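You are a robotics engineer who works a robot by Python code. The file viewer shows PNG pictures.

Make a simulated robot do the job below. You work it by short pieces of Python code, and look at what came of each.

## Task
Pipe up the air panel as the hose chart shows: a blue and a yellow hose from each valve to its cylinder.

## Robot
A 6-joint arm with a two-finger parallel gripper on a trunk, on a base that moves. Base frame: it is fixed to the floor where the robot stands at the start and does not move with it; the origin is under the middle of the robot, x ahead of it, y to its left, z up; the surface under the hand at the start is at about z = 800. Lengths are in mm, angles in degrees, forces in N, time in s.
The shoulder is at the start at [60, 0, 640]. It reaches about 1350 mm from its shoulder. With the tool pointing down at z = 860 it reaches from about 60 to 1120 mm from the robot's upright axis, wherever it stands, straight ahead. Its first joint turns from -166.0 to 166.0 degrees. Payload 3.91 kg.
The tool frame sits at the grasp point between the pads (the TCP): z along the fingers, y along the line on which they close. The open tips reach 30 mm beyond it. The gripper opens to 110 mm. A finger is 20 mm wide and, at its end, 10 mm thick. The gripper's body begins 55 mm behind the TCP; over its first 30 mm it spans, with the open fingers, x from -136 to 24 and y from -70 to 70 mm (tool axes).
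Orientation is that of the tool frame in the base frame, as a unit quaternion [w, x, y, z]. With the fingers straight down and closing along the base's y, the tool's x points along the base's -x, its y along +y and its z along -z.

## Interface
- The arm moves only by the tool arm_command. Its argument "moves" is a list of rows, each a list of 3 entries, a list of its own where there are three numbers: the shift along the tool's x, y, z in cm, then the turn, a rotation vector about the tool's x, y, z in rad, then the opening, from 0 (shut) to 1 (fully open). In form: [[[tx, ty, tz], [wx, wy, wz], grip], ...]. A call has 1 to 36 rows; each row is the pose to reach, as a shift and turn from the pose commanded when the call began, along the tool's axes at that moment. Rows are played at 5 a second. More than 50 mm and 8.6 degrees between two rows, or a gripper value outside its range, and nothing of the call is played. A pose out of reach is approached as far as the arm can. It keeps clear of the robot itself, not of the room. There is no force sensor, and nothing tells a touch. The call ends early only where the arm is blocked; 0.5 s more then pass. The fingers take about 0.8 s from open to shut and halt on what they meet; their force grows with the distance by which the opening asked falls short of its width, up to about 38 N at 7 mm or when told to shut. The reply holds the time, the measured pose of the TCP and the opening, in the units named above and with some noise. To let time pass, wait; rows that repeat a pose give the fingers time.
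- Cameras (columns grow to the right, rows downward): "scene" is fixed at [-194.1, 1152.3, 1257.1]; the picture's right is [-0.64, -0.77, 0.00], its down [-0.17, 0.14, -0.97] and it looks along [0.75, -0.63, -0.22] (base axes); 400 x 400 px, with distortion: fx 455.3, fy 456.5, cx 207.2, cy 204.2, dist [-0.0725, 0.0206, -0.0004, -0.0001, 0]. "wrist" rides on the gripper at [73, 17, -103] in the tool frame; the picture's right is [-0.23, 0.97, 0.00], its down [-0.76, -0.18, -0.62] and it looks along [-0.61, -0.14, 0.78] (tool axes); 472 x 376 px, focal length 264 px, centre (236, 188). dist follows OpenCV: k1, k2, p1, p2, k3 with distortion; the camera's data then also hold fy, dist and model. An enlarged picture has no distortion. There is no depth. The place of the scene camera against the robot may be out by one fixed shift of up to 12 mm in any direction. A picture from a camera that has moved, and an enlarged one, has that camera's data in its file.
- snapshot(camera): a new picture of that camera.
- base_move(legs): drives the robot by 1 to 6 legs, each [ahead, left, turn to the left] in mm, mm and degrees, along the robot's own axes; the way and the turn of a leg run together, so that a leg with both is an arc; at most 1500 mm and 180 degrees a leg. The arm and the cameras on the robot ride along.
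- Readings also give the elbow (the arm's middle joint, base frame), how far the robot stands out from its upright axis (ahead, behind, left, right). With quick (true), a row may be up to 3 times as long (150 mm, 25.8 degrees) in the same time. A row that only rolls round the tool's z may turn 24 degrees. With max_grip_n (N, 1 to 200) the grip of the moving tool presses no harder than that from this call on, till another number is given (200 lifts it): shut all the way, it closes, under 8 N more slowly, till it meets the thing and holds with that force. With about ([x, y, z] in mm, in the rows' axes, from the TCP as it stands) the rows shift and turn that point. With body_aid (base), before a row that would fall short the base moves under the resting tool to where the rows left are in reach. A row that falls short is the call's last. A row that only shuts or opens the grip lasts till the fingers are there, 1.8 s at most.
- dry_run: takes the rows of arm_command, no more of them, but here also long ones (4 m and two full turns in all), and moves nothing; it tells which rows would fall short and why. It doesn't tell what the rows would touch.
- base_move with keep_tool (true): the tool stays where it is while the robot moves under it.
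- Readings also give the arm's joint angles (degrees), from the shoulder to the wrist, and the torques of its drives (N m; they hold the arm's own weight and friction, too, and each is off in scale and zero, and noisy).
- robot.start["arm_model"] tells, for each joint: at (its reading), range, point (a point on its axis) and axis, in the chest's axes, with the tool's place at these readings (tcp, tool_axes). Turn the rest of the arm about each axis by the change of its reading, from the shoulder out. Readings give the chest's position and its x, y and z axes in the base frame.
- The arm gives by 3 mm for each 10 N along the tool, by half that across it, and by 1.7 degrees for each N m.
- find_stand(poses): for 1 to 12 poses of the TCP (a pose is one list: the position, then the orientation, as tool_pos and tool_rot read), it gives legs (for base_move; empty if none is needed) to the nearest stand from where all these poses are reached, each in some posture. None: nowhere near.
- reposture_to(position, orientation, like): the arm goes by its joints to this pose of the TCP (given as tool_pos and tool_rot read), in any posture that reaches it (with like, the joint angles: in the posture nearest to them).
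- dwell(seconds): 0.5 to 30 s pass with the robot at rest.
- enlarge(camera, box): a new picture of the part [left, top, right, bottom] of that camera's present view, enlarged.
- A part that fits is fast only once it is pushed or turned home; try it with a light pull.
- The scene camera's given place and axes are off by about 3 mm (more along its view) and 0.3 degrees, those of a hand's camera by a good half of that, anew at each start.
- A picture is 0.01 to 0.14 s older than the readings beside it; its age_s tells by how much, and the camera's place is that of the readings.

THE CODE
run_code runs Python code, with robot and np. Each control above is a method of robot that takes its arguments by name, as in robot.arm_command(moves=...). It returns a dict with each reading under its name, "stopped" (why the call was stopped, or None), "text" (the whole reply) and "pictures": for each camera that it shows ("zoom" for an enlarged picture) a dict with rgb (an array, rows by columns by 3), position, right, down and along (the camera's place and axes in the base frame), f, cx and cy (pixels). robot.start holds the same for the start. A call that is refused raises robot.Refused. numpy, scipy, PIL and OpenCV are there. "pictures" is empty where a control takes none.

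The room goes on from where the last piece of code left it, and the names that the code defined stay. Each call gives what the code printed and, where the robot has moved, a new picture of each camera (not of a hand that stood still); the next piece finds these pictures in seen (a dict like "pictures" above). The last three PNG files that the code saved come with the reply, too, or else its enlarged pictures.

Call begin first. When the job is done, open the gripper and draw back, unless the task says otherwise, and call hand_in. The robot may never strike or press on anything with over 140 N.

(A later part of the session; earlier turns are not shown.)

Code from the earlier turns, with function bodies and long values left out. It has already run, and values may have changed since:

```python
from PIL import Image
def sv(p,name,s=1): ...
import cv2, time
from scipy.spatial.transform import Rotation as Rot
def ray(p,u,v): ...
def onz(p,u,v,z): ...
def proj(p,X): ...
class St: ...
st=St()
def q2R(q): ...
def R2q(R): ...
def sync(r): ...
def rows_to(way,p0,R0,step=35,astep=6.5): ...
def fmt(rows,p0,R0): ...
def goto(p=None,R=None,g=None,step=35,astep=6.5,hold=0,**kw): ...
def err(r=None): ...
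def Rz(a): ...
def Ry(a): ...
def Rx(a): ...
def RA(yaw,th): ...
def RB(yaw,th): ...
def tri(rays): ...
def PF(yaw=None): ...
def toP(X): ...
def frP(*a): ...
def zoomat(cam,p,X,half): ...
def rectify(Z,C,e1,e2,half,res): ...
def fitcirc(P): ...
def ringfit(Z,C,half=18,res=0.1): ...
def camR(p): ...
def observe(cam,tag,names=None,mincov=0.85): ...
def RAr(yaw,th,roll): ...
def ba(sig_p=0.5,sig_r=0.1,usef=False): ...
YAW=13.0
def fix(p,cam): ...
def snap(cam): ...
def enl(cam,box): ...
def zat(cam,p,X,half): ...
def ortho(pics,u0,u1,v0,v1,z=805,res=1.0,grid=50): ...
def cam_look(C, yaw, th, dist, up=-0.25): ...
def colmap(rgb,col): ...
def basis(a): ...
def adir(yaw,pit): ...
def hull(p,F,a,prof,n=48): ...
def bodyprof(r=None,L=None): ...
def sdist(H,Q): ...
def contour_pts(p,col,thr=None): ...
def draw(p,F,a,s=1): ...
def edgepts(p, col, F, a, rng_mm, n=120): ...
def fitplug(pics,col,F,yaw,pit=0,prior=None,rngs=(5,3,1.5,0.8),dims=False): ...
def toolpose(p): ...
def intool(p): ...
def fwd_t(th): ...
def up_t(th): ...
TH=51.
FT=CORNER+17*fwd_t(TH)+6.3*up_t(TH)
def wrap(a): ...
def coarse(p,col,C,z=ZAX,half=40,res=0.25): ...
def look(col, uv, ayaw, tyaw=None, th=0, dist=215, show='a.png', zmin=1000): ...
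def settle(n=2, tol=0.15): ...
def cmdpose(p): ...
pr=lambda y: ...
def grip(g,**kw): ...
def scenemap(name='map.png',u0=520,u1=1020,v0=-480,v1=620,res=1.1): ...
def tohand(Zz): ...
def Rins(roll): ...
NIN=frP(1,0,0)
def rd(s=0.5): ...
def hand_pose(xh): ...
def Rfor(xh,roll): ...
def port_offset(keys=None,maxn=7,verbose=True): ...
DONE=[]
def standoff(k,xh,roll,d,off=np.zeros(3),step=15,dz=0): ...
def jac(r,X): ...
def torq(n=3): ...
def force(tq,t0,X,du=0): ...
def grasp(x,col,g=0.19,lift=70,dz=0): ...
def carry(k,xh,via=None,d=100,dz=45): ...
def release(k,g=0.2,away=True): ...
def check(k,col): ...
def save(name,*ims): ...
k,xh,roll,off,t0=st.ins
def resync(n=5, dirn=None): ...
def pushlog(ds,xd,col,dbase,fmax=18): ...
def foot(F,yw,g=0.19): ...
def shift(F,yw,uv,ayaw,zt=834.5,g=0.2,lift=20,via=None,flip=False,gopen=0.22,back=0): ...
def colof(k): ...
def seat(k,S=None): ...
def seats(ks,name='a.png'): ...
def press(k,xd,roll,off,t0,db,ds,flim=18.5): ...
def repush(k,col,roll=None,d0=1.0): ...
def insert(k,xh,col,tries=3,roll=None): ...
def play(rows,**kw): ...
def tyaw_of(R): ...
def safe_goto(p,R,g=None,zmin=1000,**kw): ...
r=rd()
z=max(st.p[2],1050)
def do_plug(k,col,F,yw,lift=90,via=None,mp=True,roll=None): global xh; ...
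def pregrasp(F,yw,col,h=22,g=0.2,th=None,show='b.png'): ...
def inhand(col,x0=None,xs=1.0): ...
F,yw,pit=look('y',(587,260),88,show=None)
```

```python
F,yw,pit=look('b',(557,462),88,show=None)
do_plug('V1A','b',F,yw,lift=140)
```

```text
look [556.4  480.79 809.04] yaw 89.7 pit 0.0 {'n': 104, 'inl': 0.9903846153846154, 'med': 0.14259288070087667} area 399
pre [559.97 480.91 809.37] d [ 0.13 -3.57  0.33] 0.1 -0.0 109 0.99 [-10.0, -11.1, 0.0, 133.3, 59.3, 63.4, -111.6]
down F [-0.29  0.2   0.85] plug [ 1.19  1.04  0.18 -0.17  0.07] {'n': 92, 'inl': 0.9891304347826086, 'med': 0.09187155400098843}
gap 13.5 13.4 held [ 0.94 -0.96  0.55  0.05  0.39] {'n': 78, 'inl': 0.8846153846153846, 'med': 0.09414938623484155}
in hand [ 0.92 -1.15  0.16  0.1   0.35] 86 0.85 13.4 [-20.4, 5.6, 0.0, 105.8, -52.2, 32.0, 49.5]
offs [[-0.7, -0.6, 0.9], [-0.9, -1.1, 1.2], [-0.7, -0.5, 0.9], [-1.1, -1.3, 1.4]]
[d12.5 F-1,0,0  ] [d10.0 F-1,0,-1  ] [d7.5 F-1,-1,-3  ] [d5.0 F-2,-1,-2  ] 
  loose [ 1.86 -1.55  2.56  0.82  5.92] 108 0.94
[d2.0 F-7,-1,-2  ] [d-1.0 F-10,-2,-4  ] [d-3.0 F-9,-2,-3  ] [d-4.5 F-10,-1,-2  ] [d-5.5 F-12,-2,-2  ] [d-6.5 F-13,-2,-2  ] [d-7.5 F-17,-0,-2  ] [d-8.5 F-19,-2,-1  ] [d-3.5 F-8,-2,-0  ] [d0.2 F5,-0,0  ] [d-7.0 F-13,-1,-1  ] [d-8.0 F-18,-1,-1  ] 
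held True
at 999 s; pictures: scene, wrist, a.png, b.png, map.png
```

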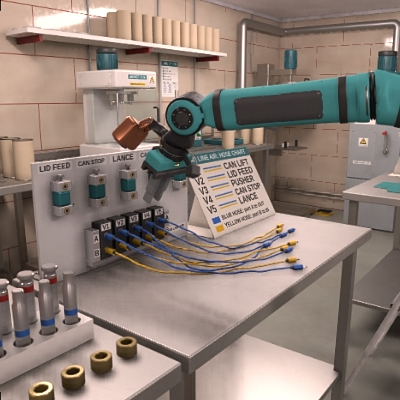

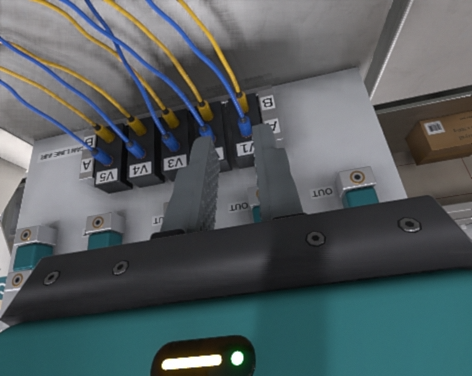

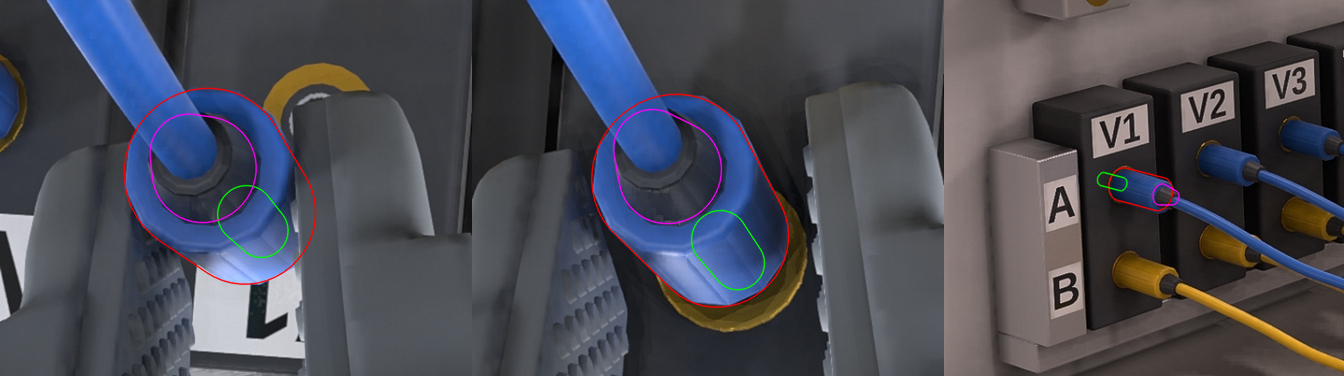

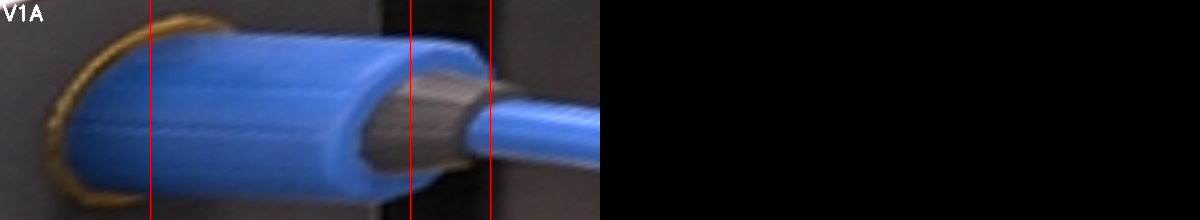

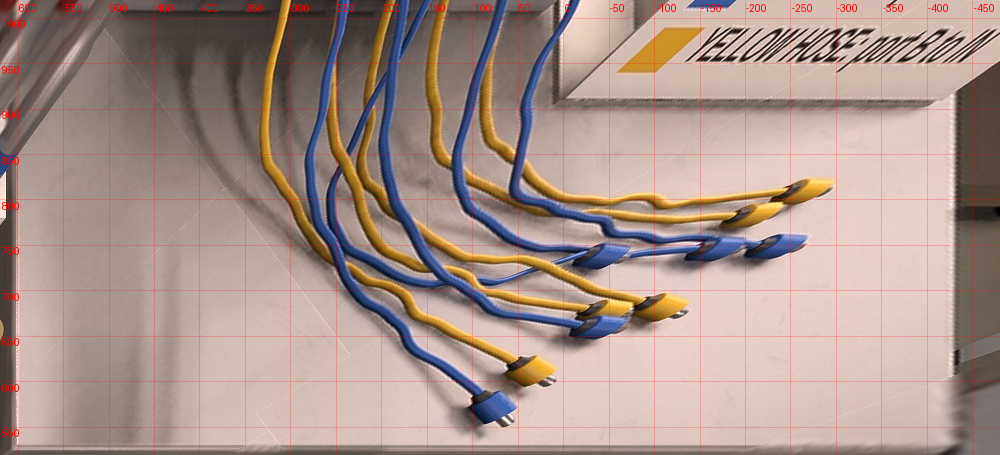

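```python
seats(DONE,'a.png')
def topview(uvs,name='map.png',box=(520,1000,-340,480),res=0.8,z=1180,th=-20):
    pics=[]
    for u,v in uvs:
        p,R=cam_look(frP(u,v,805),YAW,th,420,up=-0.25);safe_goto(p,R,g=1.0,zmin=1100);rd()
        W=snap('wrist');Zz=enl('wrist',[90,0,370,200]);pics.append(Zz)
    return pics
pics=topview([(720,-100),(780,230)])
save('b.png',*[cv2.resize(p['rgb'][::-1,::-1],None,fx=1.7,fy=1.7,interpolation=cv2.INTER_CUBIC) for p in pics[::-1]])
```

```text
at 1007 s; pictures: scene, wrist, a.png, b.png
```

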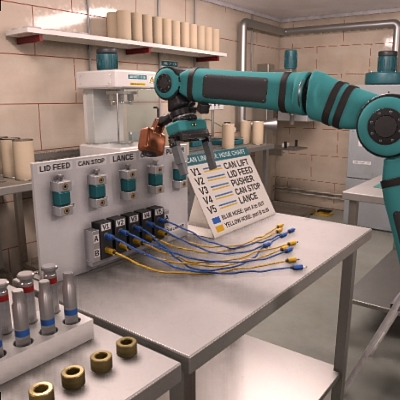

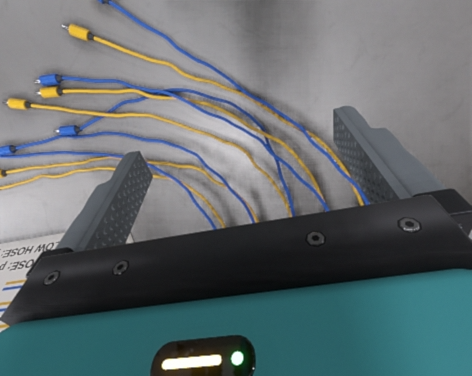

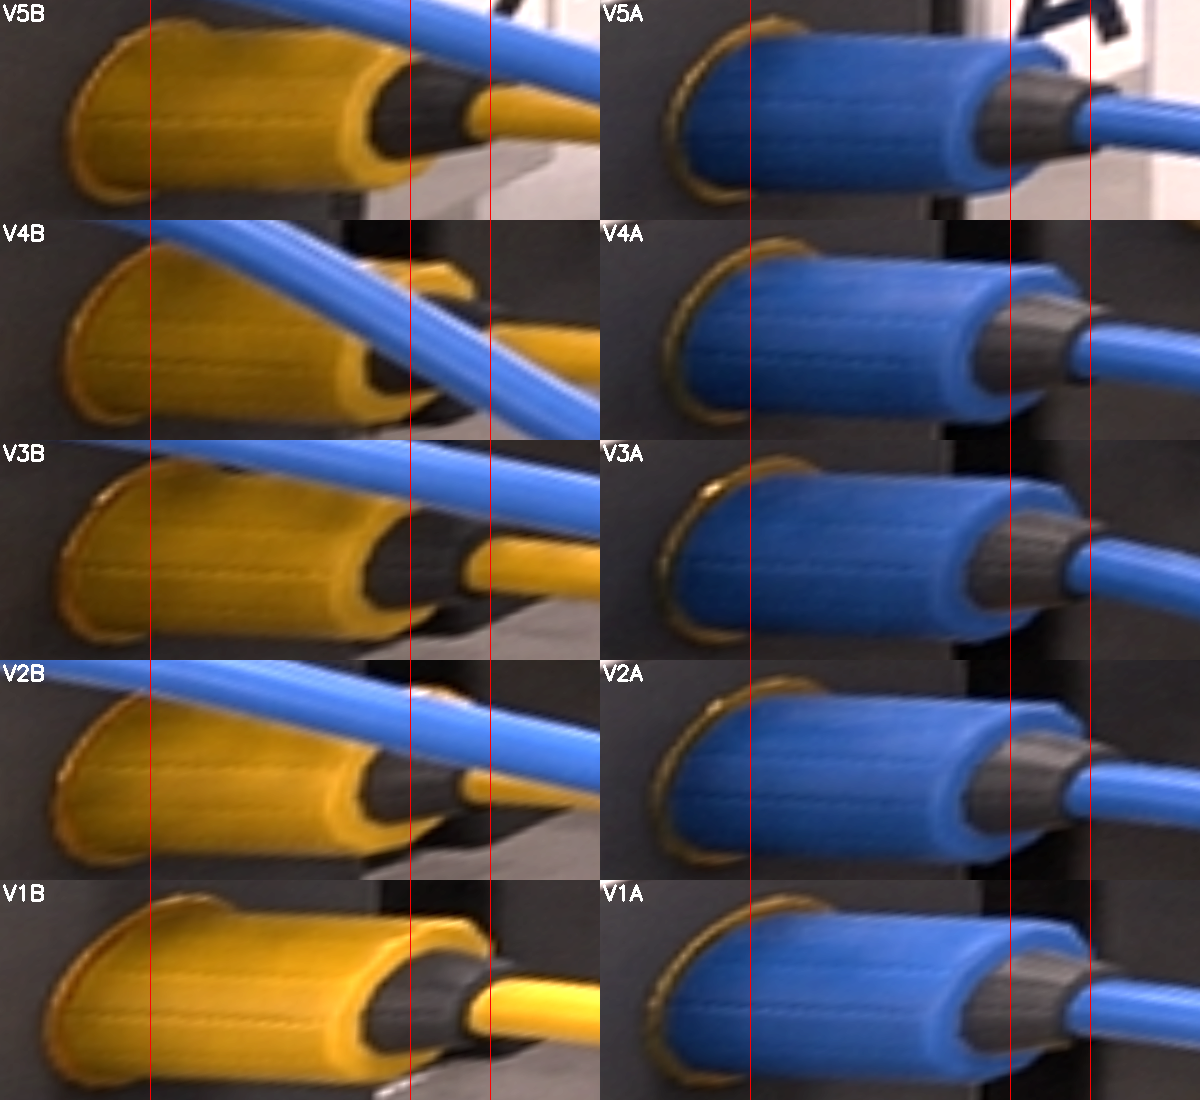

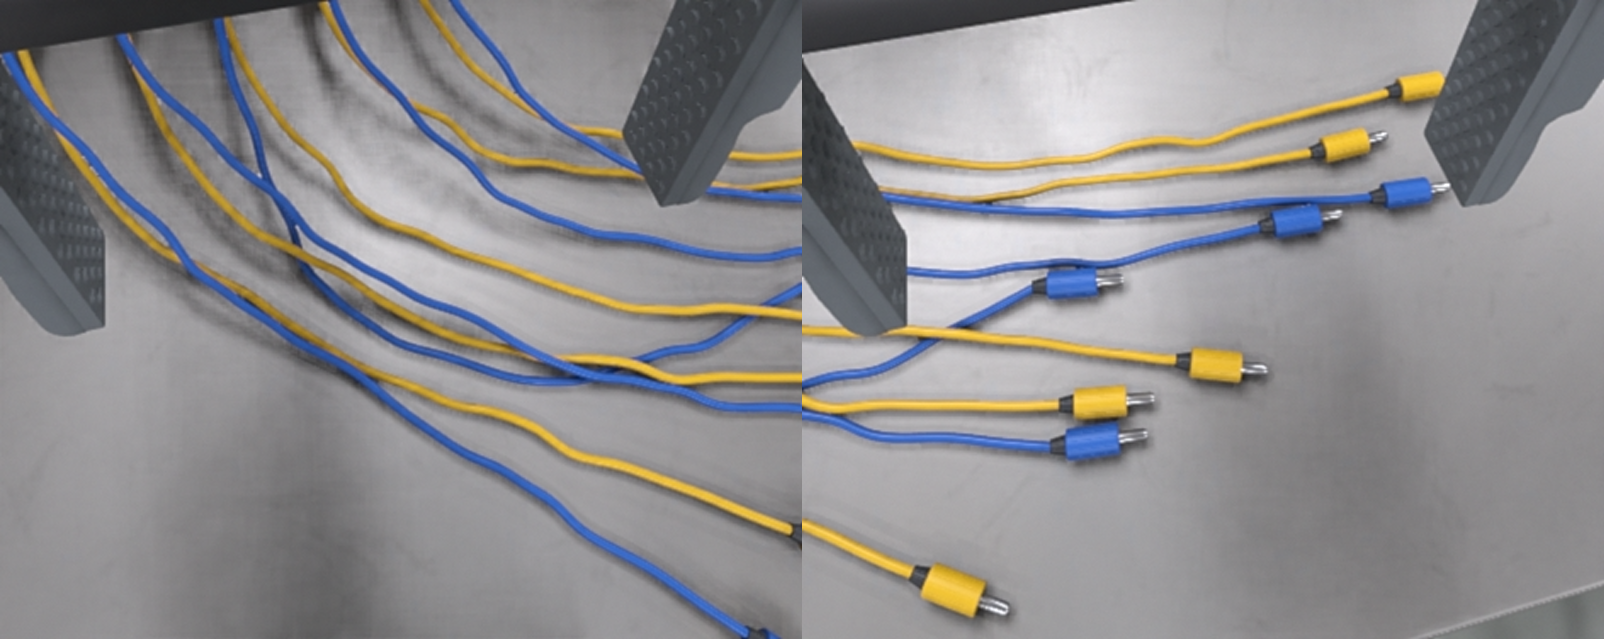

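```python
def can(F,yw):
    R=RA(yw,TH);rows=rows_to([(F+[0,0,110]-R@FT,R,0.2),(F-R@FT,R,0.2)],st.p,st.R,100,20)
    t=robot.dry_run(moves=fmt(rows,st.p,st.R))['text'];print(t);return t.startswith('every row')
safe_goto(frP(640,100,1100),RA(YAW,0),g=0.3,zmin=1100)
F,yw,pit=look('b',(572,78),-135,show=None);print(st.last['joint angles'])
save('a.png',st.lookim,foot(F,yw));can(F,yw)
```

```text
look [558.05  70.12 807.74] yaw -134.4 pit -0.5 {'n': 104, 'inl': 0.9903846153846154, 'med': 0.04867171349819188} area 385
[19.1, -13.3, 0.0, 119.5, 0.4, 73.7, 115.2]
every row is in reach
at 1017 s; pictures: scene, wrist, a.png
```

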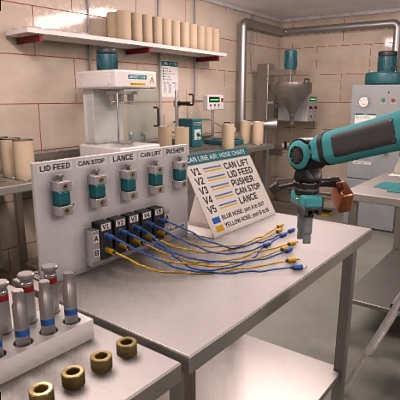

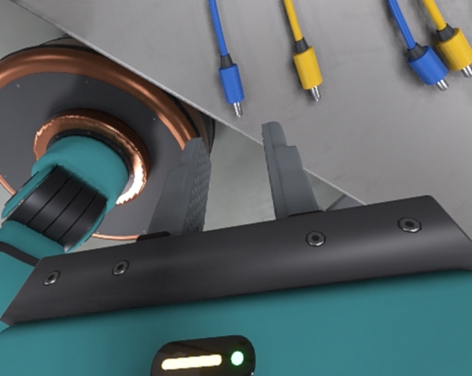

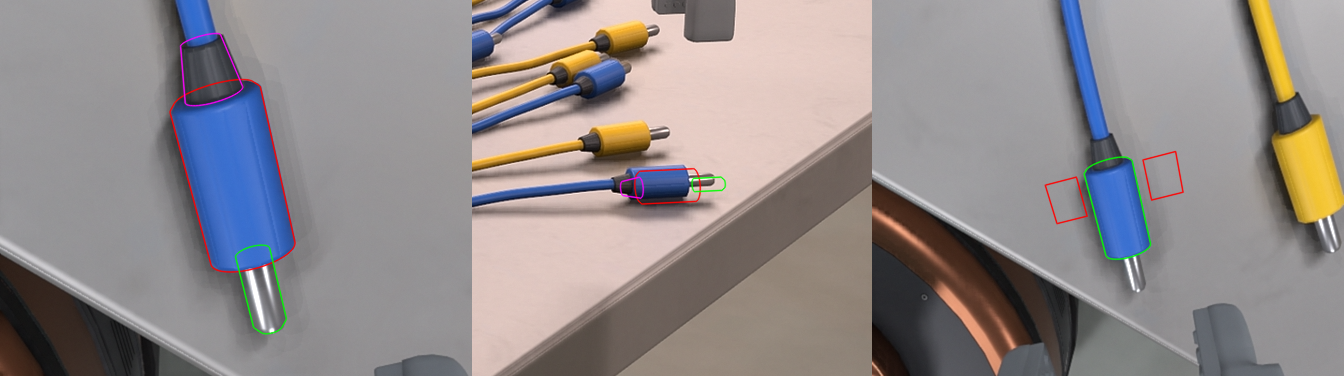

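```python
def pick2(col,F,yw,lift=45):
    global xh
    x=pregrasp(F,yw,col,show=None)
    assert np.linalg.norm(x[:3]-F)<6 and st.preq['n']>70 and st.preq['inl']>0.7
    xh=grasp(x,col,lift=lift);assert 12<st.last['finger_gap']<14.6
pick2('b',F,yw)
r=carry('CLO',xh,[(630,130,920,-120),(730,140,990,-60)],d=90,dz=35);print(r['joint angles'],r['finger_gap'])
print(inhand('b'))
def big(name='b.png',box=(20,110,260,350)): sv(enl('scene',box),name,2)
save('a.png',st.preim,st.gim,st.him);big()
```

```text
pre [557.1   69.66 809.24] d [ 0.99 -0.36  1.5 ] -0.5 -0.8 108 0.96 [0.6, 2.0, 0.0, 120.2, -34.9, 96.5, 141.9]
down F [-0.24  0.05 -0.03] plug [ 1.08  0.49 -0.3   0.33  0.27] {'n': 98, 'inl': 0.9693877551020408, 'med': 0.06530243475077986}
gap 13.3 13.3 held [ 0.94 -1.01 -0.24  0.19  0.87] {'n': 84, 'inl': 0.8928571428571429, 'med': 0.09849318966216614}
[3.3, -2.7, 0.0, 103.3, 5.3, 29.1, -7.0] 13.3
(array([ 0.86, -1.01, -0.21, -0.25,  1.41]), {'n': 88, 'inl': 0.8295454545454546, 'med': 0.1473642116530382})
at 1037 s; pictures: scene, wrist, a.png, b.png
```

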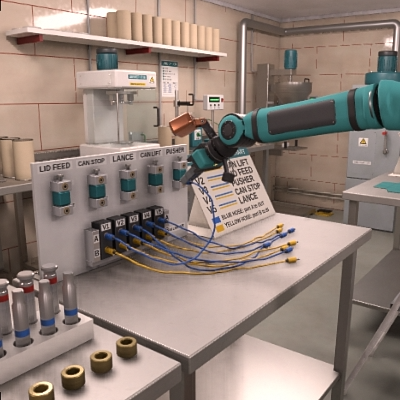

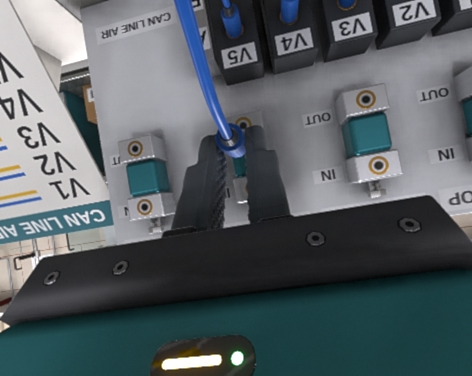

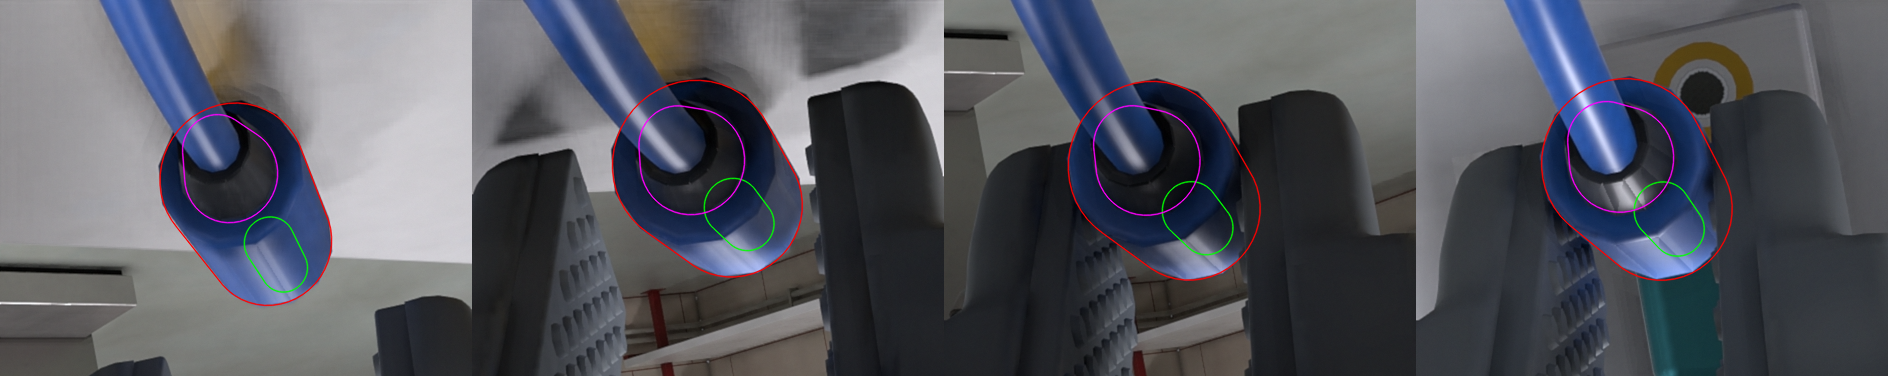

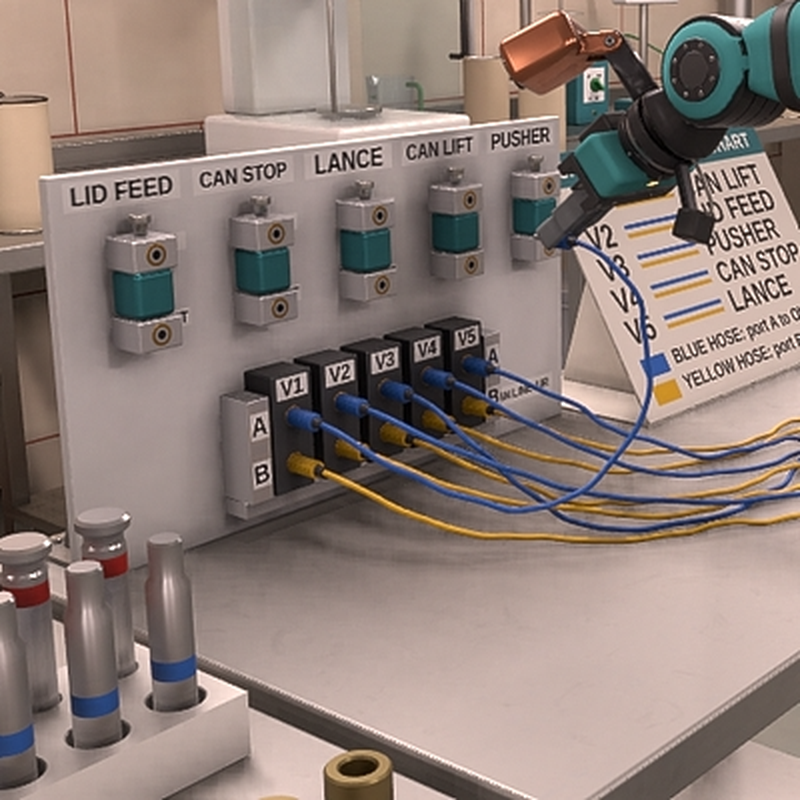

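```python
def colmap(rgb,col):
    f=cv2.GaussianBlur(rgb.astype(np.float32),(0,0),0.8); s=f.sum(2)+25
    if col=='b': return 1.6*(f[...,2]-np.maximum(f[...,0],f[...,1]))/s
    return ((f[...,0]+f[...,1])/2-f[...,2])/s
def finish(k,col):
    held=insert(k,xh,col);print('held',held)
    if held:
        release(k,away=False);goto(st.p-130*NIN+[0,0,60],RA(YAW,35))
    seats([k],'s.png');s_=np.array(Image.open('s.png'))[:,:600]
    save('a.png',st.him,cv2.resize(s_,None,fx=0.7,fy=0.7) if False else np.pad(s_,((78,78),(0,0),(0,0))));big()
    import os;os.remove('s.png')
    return held
finish('CLO','b')
```

```text
in hand [ 0.85 -1.08 -0.25 -0.27  1.34] 95 0.81 13.3 [3.1, 0.2, 0.0, 101.5, 5.1, 28.0, -6.8]
offs [[0.1, -0.1, 2.1], [0.0, -0.2, 1.5], [-0.9, -0.7, 1.7], [-0.6, -1.5, 1.1], [0.0, -0.4, 1.6], [0.5, -0.5, 1.9]]
[d12.5 F0,-0,-0 g12.3,-0.6,0.3 ] [d10.0 F-0,-0,-0 g9.9,0.0,-0.2 ] [d7.5 F-1,-2,-2 g8.2,0.6,-0.1 ] [d5.0 F-2,-1,-2 g6.0,0.5,-0.1 ] 
  loose [ 1.94 -1.15  3.34  0.8   5.34] 95 0.92
[d2.0 F-6,-1,0 g4.3,0.5,-0.9 ] [d-1.0 F-9,-2,-3 g2.2,0.4,-1.0 ] [d-3.0 F-8,-1,-3 g-0.0,0.4,-1.2 ] [d-4.5 F-9,-1,-1 g-0.8,0.4,-1.2 ] [d-5.5 F-9,-0,-3 g-1.8,0.3,-1.4 ] [d-6.5 F-10,0,-4 g-1.8,0.2,-1.4 ] [d-7.5 F-14,-1,-1 g-1.8,0.3,-1.4 ] [d-8.5 F-17,-1,-1 g-1.9,0.3,-1.4 ] [d-9.5 F-21,-2,2 g-1.9,0.4,-1.4 ] [d-4.5 F-8,-1,1 g-1.8,0.4,-1.3 ] [d-0.7 F2,-3,3 g-1.6,0.5,-1.2 ] [d0.1 F5,-2,3 g-1.5,0.4,-1.2 ] [d-8.0 F-16,-0,3 g-1.9,0.2,-1.4 ] [d-9.0 F-19,-0,2 g-1.9,0.2,-1.4 ] 
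held True
at 1088 s; pictures: scene, wrist, a.png, b.png
```

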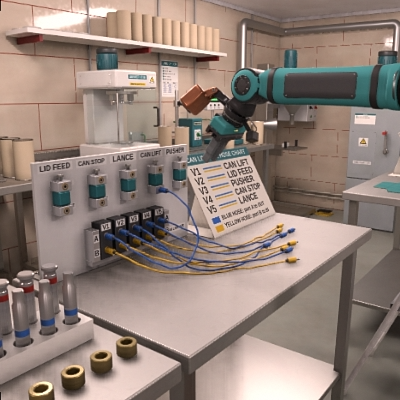

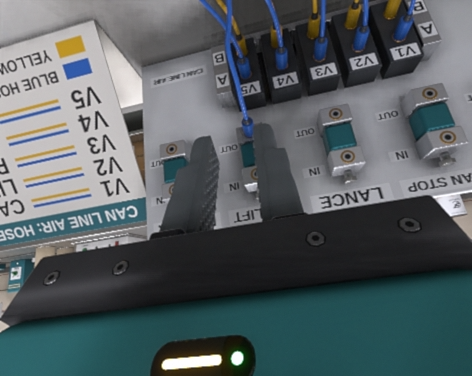

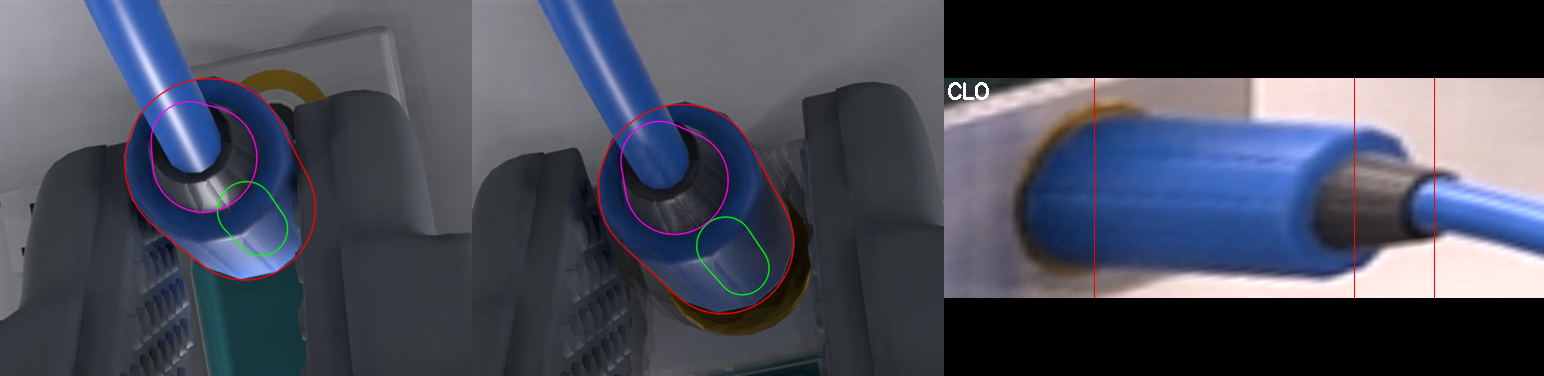

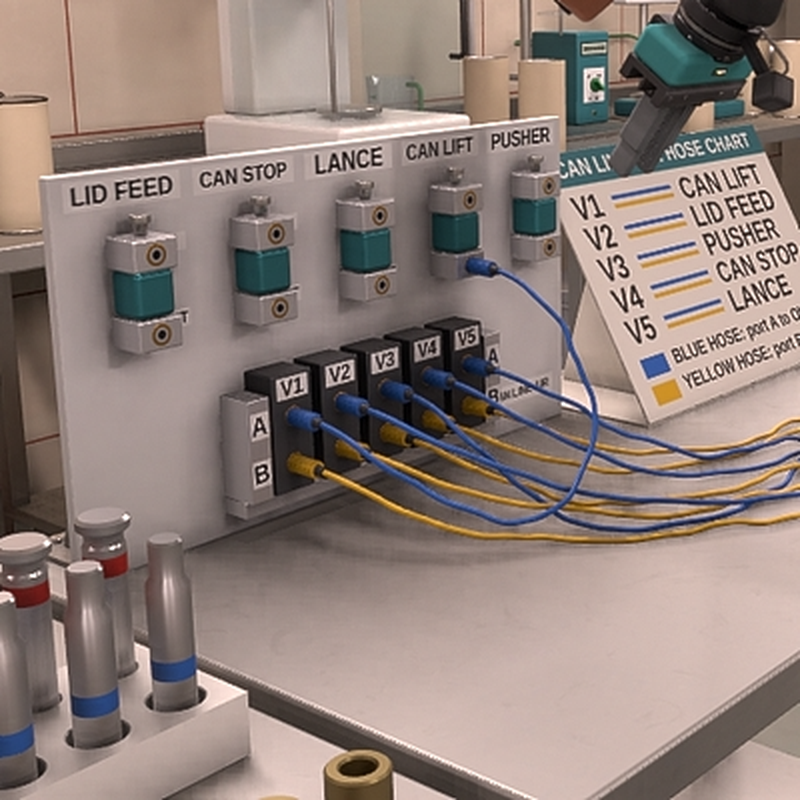

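```python
F,yw,pit=look('y',(611,35),-120,show=None,zmin=1080)
save('c.png',foot(F,yw));assert can(F,yw)
pick2('y',F,yw)
r=carry('CLI',xh,[(650,110,930,-105),(740,140,1040,-55)],d=90,dz=35);print(r['joint angles'],r['finger_gap'])
finish('CLI','y')
```

```text
look [601.02  24.6  808.64] yaw -121.5 pit -0.3 {'n': 104, 'inl': 0.9711538461538461, 'med': 0.11363085368604015} area 384
every row is in reach
pre [600.01  24.63 809.58] d [ 0.5  -0.88  0.95] -0.1 -0.5 106 1.0 [2.7, 2.8, 0.0, 119.2, -43.0, 88.9, 132.0]
down F [-0.5  -0.32 -0.57] plug [ 1.15  0.51 -0.36 -0.03  0.12] {'n': 93, 'inl': 0.9247311827956989, 'med': 0.07122056452138922}
gap 13.2 13.1 held [ 1.04 -1.    0.59 -0.16  0.9 ] {'n': 75, 'inl': 0.8666666666666667, 'med': 0.11258689206043845}
[3.4, -3.0, 0.0, 97.5, 5.3, 35.2, -6.7] 13.1
in hand [ 0.85 -1.    0.56 -0.13  1.48] 83 0.87 13.1 [3.4, -0.2, 0.0, 95.7, 5.3, 34.3, -6.7]
offs [[0.4, -2.1, 1.2], [0.1, -1.3, 0.5], [-0.1, -1.2, 0.7], [-0.3, -1.7, 0.6], [-0.2, -3.1, 0.5], [-0.3, -2.7, 0.7]]
[d12.5 F1,1,-0 g12.5,-0.5,-0.1 ] [d10.0 F-2,-0,2 g10.1,-0.1,-0.2 ] [d7.5 F-4,1,2 g8.1,-0.2,-0.2 ] [d5.0 F-3,1,2 g5.4,-0.2,-0.2 ] 
  loose [ 1.82  0.18  6.77  1.46 13.15] 104 0.8
[d2.0 F-8,-1,1 g5.6,-0.3,-0.6 ] [d-1.0 F-13,-0,0 g3.9,-0.7,-0.2 ] [d-3.0 F-11,-1,0 g0.7,-0.7,-0.4 ] [d-4.5 F-12,0,0 g0.1,-0.8,-0.5 ] [d-5.5 F-13,0,-0 g0.2,-0.9,-0.5 ] [d-6.5 F-16,-1,2 g0.3,-0.8,-0.6 ] [d-7.5 F-19,-1,2 g0.5,-1.0,-0.6 ] [d-2.5 F-6,-1,2 g-0.3,-0.6,-0.5 ] [d0.9 F3,-0,4 g-0.8,-0.3,-0.3 ] [d1.7 F7,-0,4 g-0.9,-0.1,-0.3 ] [d-6.0 F-12,-0,-0 g0.2,-0.9,-0.6 ] [d-7.0 F-17,0,2 g0.1,-0.9,-0.5 ] [d-7.8 F-18,2,2 g-0.0,-0.9,-0.5 ] 
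held True
at 1163 s; pictures: scene, wrist, c.png, a.png, b.png
```

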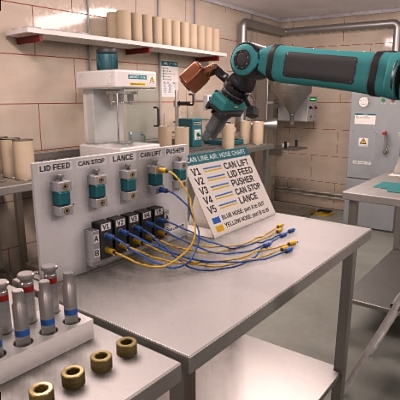

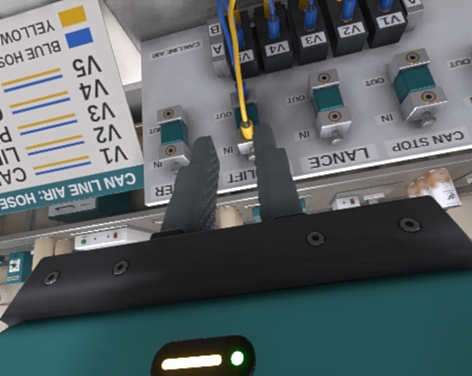

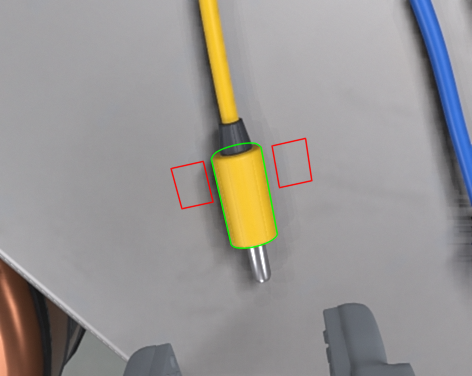

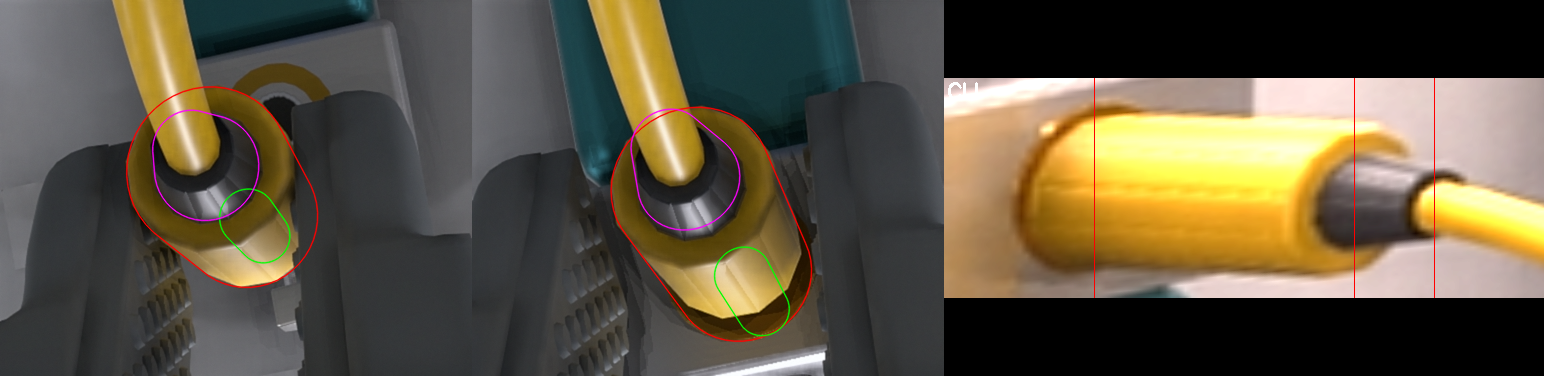

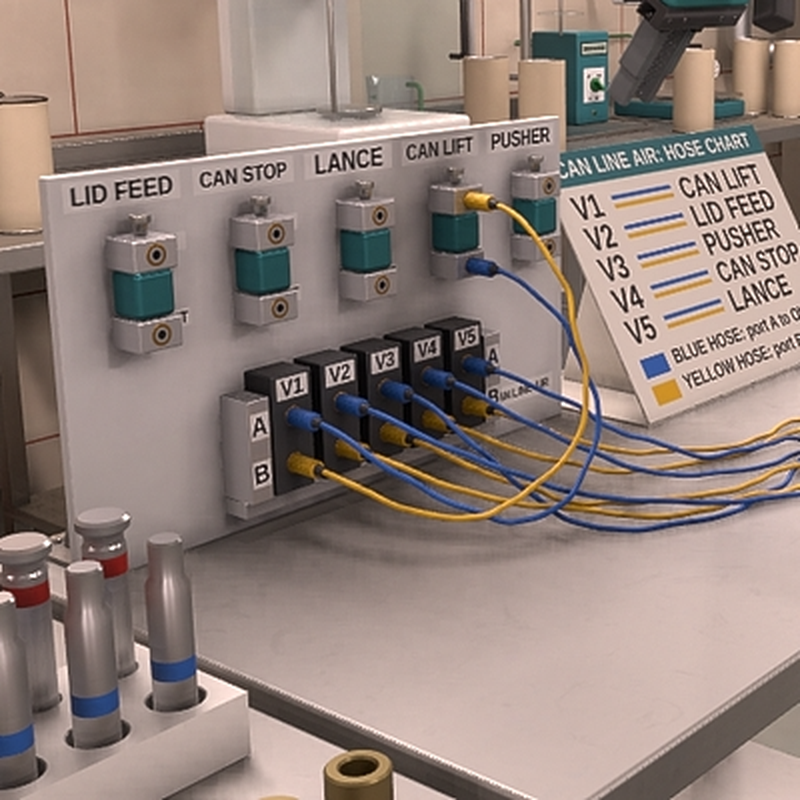

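```python
F,yw,pit=look('b',(659,-38),-97,tyaw=83,show=None,zmin=1080)
save('a.png',st.lookim,foot(F,yw))
```

```text
look [656.41 -46.55 808.65] yaw -95.3 pit 0.6 {'n': 95, 'inl': 0.9368421052631579, 'med': 0.14008048289972544} area 396
at 1168 s; pictures: scene, wrist, a.png
```

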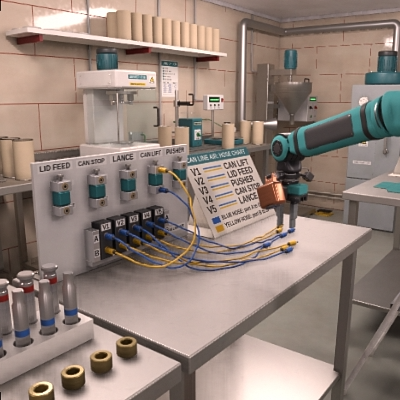

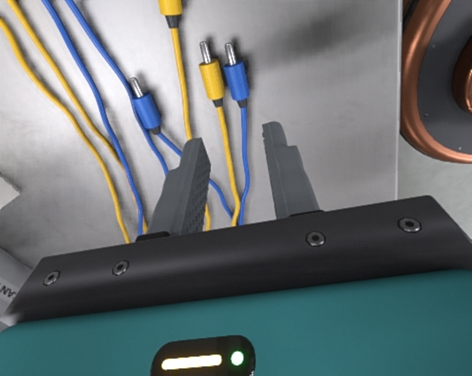

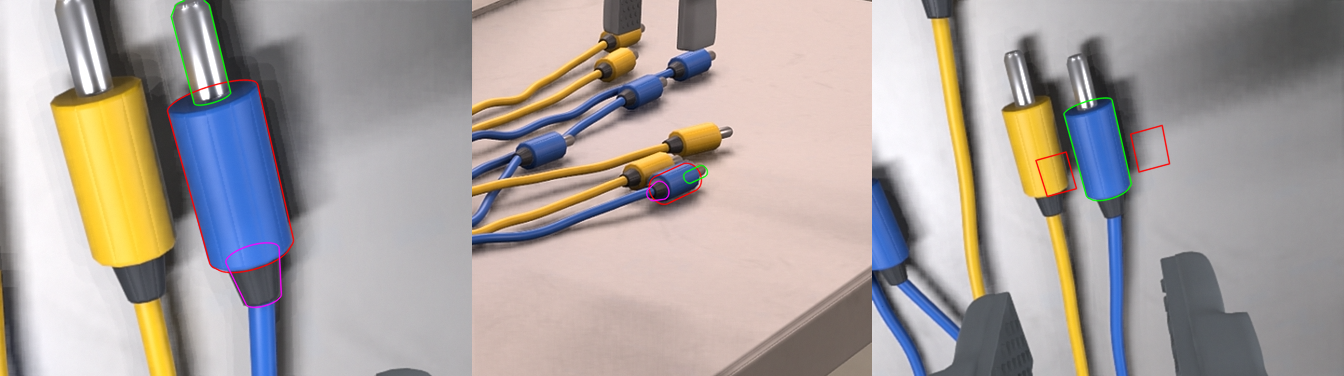

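```python
W=snap('wrist');Zz=zat('wrist',W,F-35*adir(yw,0),70)
ortho([Zz],625,715,-75,45,z=807,res=0.2,grid=10).save('a.png')
```

```text
at 1168 s; pictures: a.png
```

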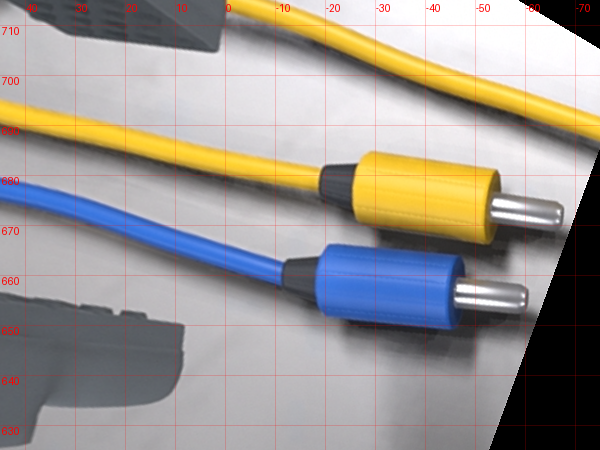

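```python
def drawhose(u,v,tyaw,du,dv,g=0.127,zt=832.0):
    R=RA(YAW+tyaw,0);c=np.array([-1,-0.8,0]);at=lambda u,v,z:np.r_[(frP(u,v,0)-R@c)[:2],z]
    goto(at(u,v,880),R,g=g);goto(at(u,v,850),R);rd();st.track=False;t0=torq(2)
    goto(at(u,v,zt),R,step=6);print('F',force(torq(2),t0,st.p))
    goto(at(u+du,v+dv,zt+0.5),R,step=7);goto(st.p+[0,0,50],step=15);st.track=True
drawhose(660,-5,78,-32,3)
F,yw,pit=look('b',(630,-30),-100,tyaw=80,show=None,zmin=1080)
save('a.png',st.lookim,foot(F,yw))
```

```text
F [ 0.22 -0.09 -0.15]
look [614.39 -30.52 808.1 ] yaw -121.1 pit 1.0 {'n': 97, 'inl': 0.979381443298969, 'med': 0.05635374117394766} area 389
at 1177 s; pictures: scene, wrist, a.png
```

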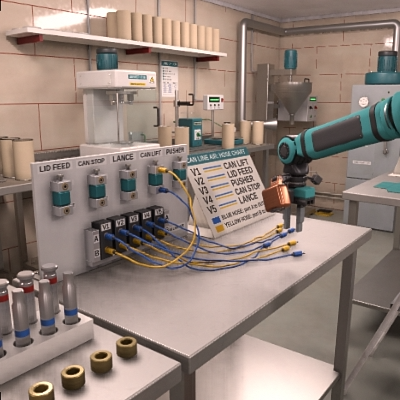

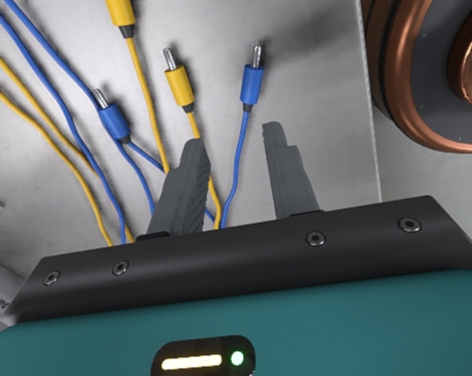

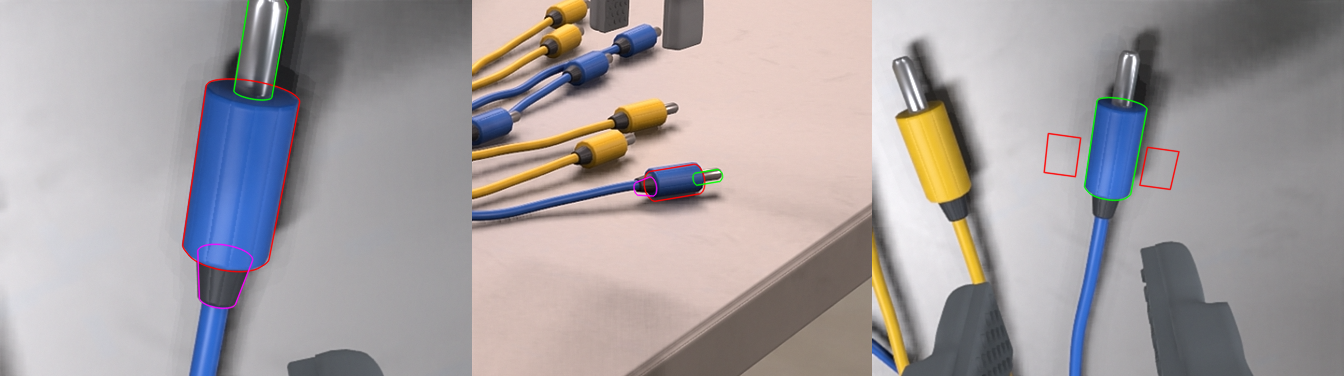

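```python
shift(F,yw,(575,515),-228,zt=832.5,lift=35,flip=True,via=[(570,120,40,-140),(520,264,40,-165),(520,420,40,-200)])
goto(st.p+[0,0,120]);big('b.png',(20,110,300,390))
F,yw,pit=look('b',(575,515),132,show=None,zmin=1020)
save('a.png',st.lookim,foot(F,yw));print(st.last['joint angles']);can(F,yw)
```

```text
gap 13.4
gap 13.4
look [567.5  534.4  808.38] yaw 116.4 pit -0.1 {'n': 105, 'inl': 1.0, 'med': 0.055322824910312804} area 395
[-36.3, -5.3, 0.0, 112.6, -0.1, 72.8, -96.0]
every row is in reach
at 1202 s; pictures: scene, wrist, b.png, a.png
```

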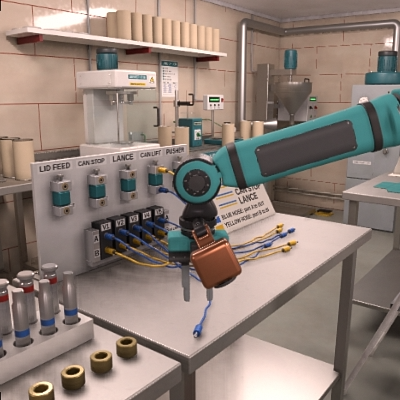

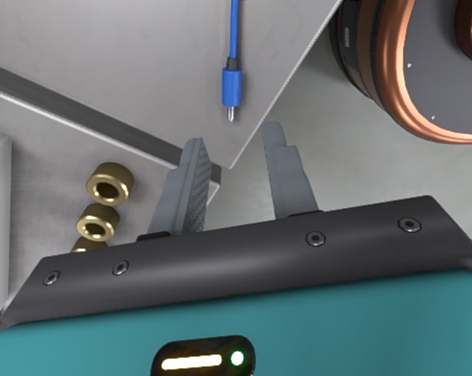

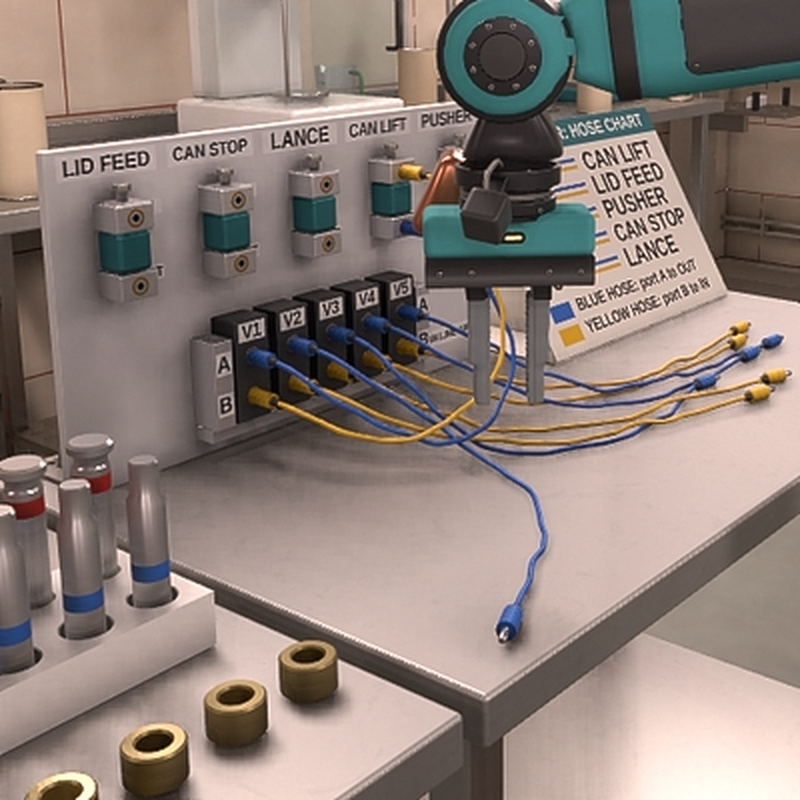

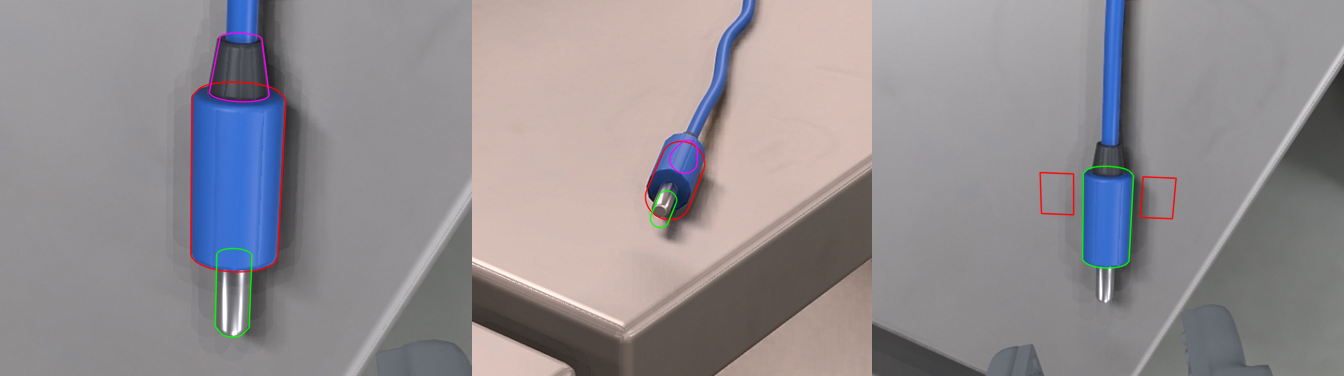

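```python
pick2('b',F,yw)
r=carry('LFO',xh,[(640,505,960,100),(750,515,1020,50)],d=90,dz=35);print(r['joint angles'],r['finger_gap'])
big('c.png',(20,110,300,390))
finish('LFO','b')
```

```text
pre [567.66 534.56 808.36] d [ 0.07 -0.21 -0.03] 0.0 -0.1 109 1.0 [-16.1, -0.2, 0.0, 122.3, 51.4, 77.5, -122.0]
down F [0.06 0.14 3.94] plug [ 1.17 -0.74  0.33  0.24  0.63] {'n': 101, 'inl': 0.9504950495049505, 'med': 0.09292066125808408}
gap 13.5 13.5 held [ 1.09 -0.91  0.26  0.12  0.3 ] {'n': 83, 'inl': 0.927710843373494, 'med': 0.08965838560343109}
[-28.5, 4.1, 0.0, 95.9, -36.5, 38.6, 48.5] 13.5
in hand [ 0.88 -0.88  0.2   0.42  0.55] 92 0.82 13.5 [-27.1, 6.8, 0.0, 94.0, -35.8, 37.2, 47.4]
offs [[-0.9, -0.8, 0.0], [-0.4, -1.2, 0.5], [-1.3, -1.9, 0.6], [-1.4, -1.6, 0.9], [0.7, -3.1, 0.2], [1.2, -3.0, -0.1]]
[d12.5 F-0,0,0 g13.5,-1.4,0.6 ] [d10.0 F-0,0,1 g11.2,-0.7,0.2 ] [d7.5 F-2,0,1 g9.7,-0.7,-0.3 ] [d5.0 F-4,0,-1 g8.1,-0.7,-0.3 ] 
  loose [ 1.74 -0.33  3.61  0.51  8.46] 91 0.85
[d2.0 F-6,1,2 g5.4,-0.7,-0.4 ] [d-1.0 F-11,1,2 g4.1,-0.7,-0.5 ] [d-3.0 F-14,1,0 g2.8,-0.7,-0.6 ] [d-4.5 F-18,0,2 g2.3,-1.0,-0.8 ] [d-5.5 F-18,-0,3 g1.2,-1.0,-0.9 ] [d-6.5 F-16,0,3 g-0.2,-0.9,-0.9 ] [d-7.5 F-17,1,3 g-1.0,-0.9,-1.0 ] [d-8.5 F-16,1,3 g-1.7,-0.9,-1.0 ] [d-9.5 F-17,1,3 g-1.7,-1.0,-1.1 ] [d-4.5 F-7,0,3 g-1.6,-1.1,-1.1 ] [d-1.1 F4,-0,4 g-1.1,-1.4,-1.0 ] [d-0.3 F8,-1,4 g-0.8,-1.6,-1.0 ] [d-8.0 F-16,-1,5 g-1.5,-1.0,-1.2 ] [d-9.0 F-16,-1,5 g-1.5,-1.0,-1.2 ] [d-9.8 F-19,-1,5 g-1.5,-1.1,-1.2 ] 
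held True
at 1273 s; pictures: scene, wrist, c.png, a.png, b.png
```

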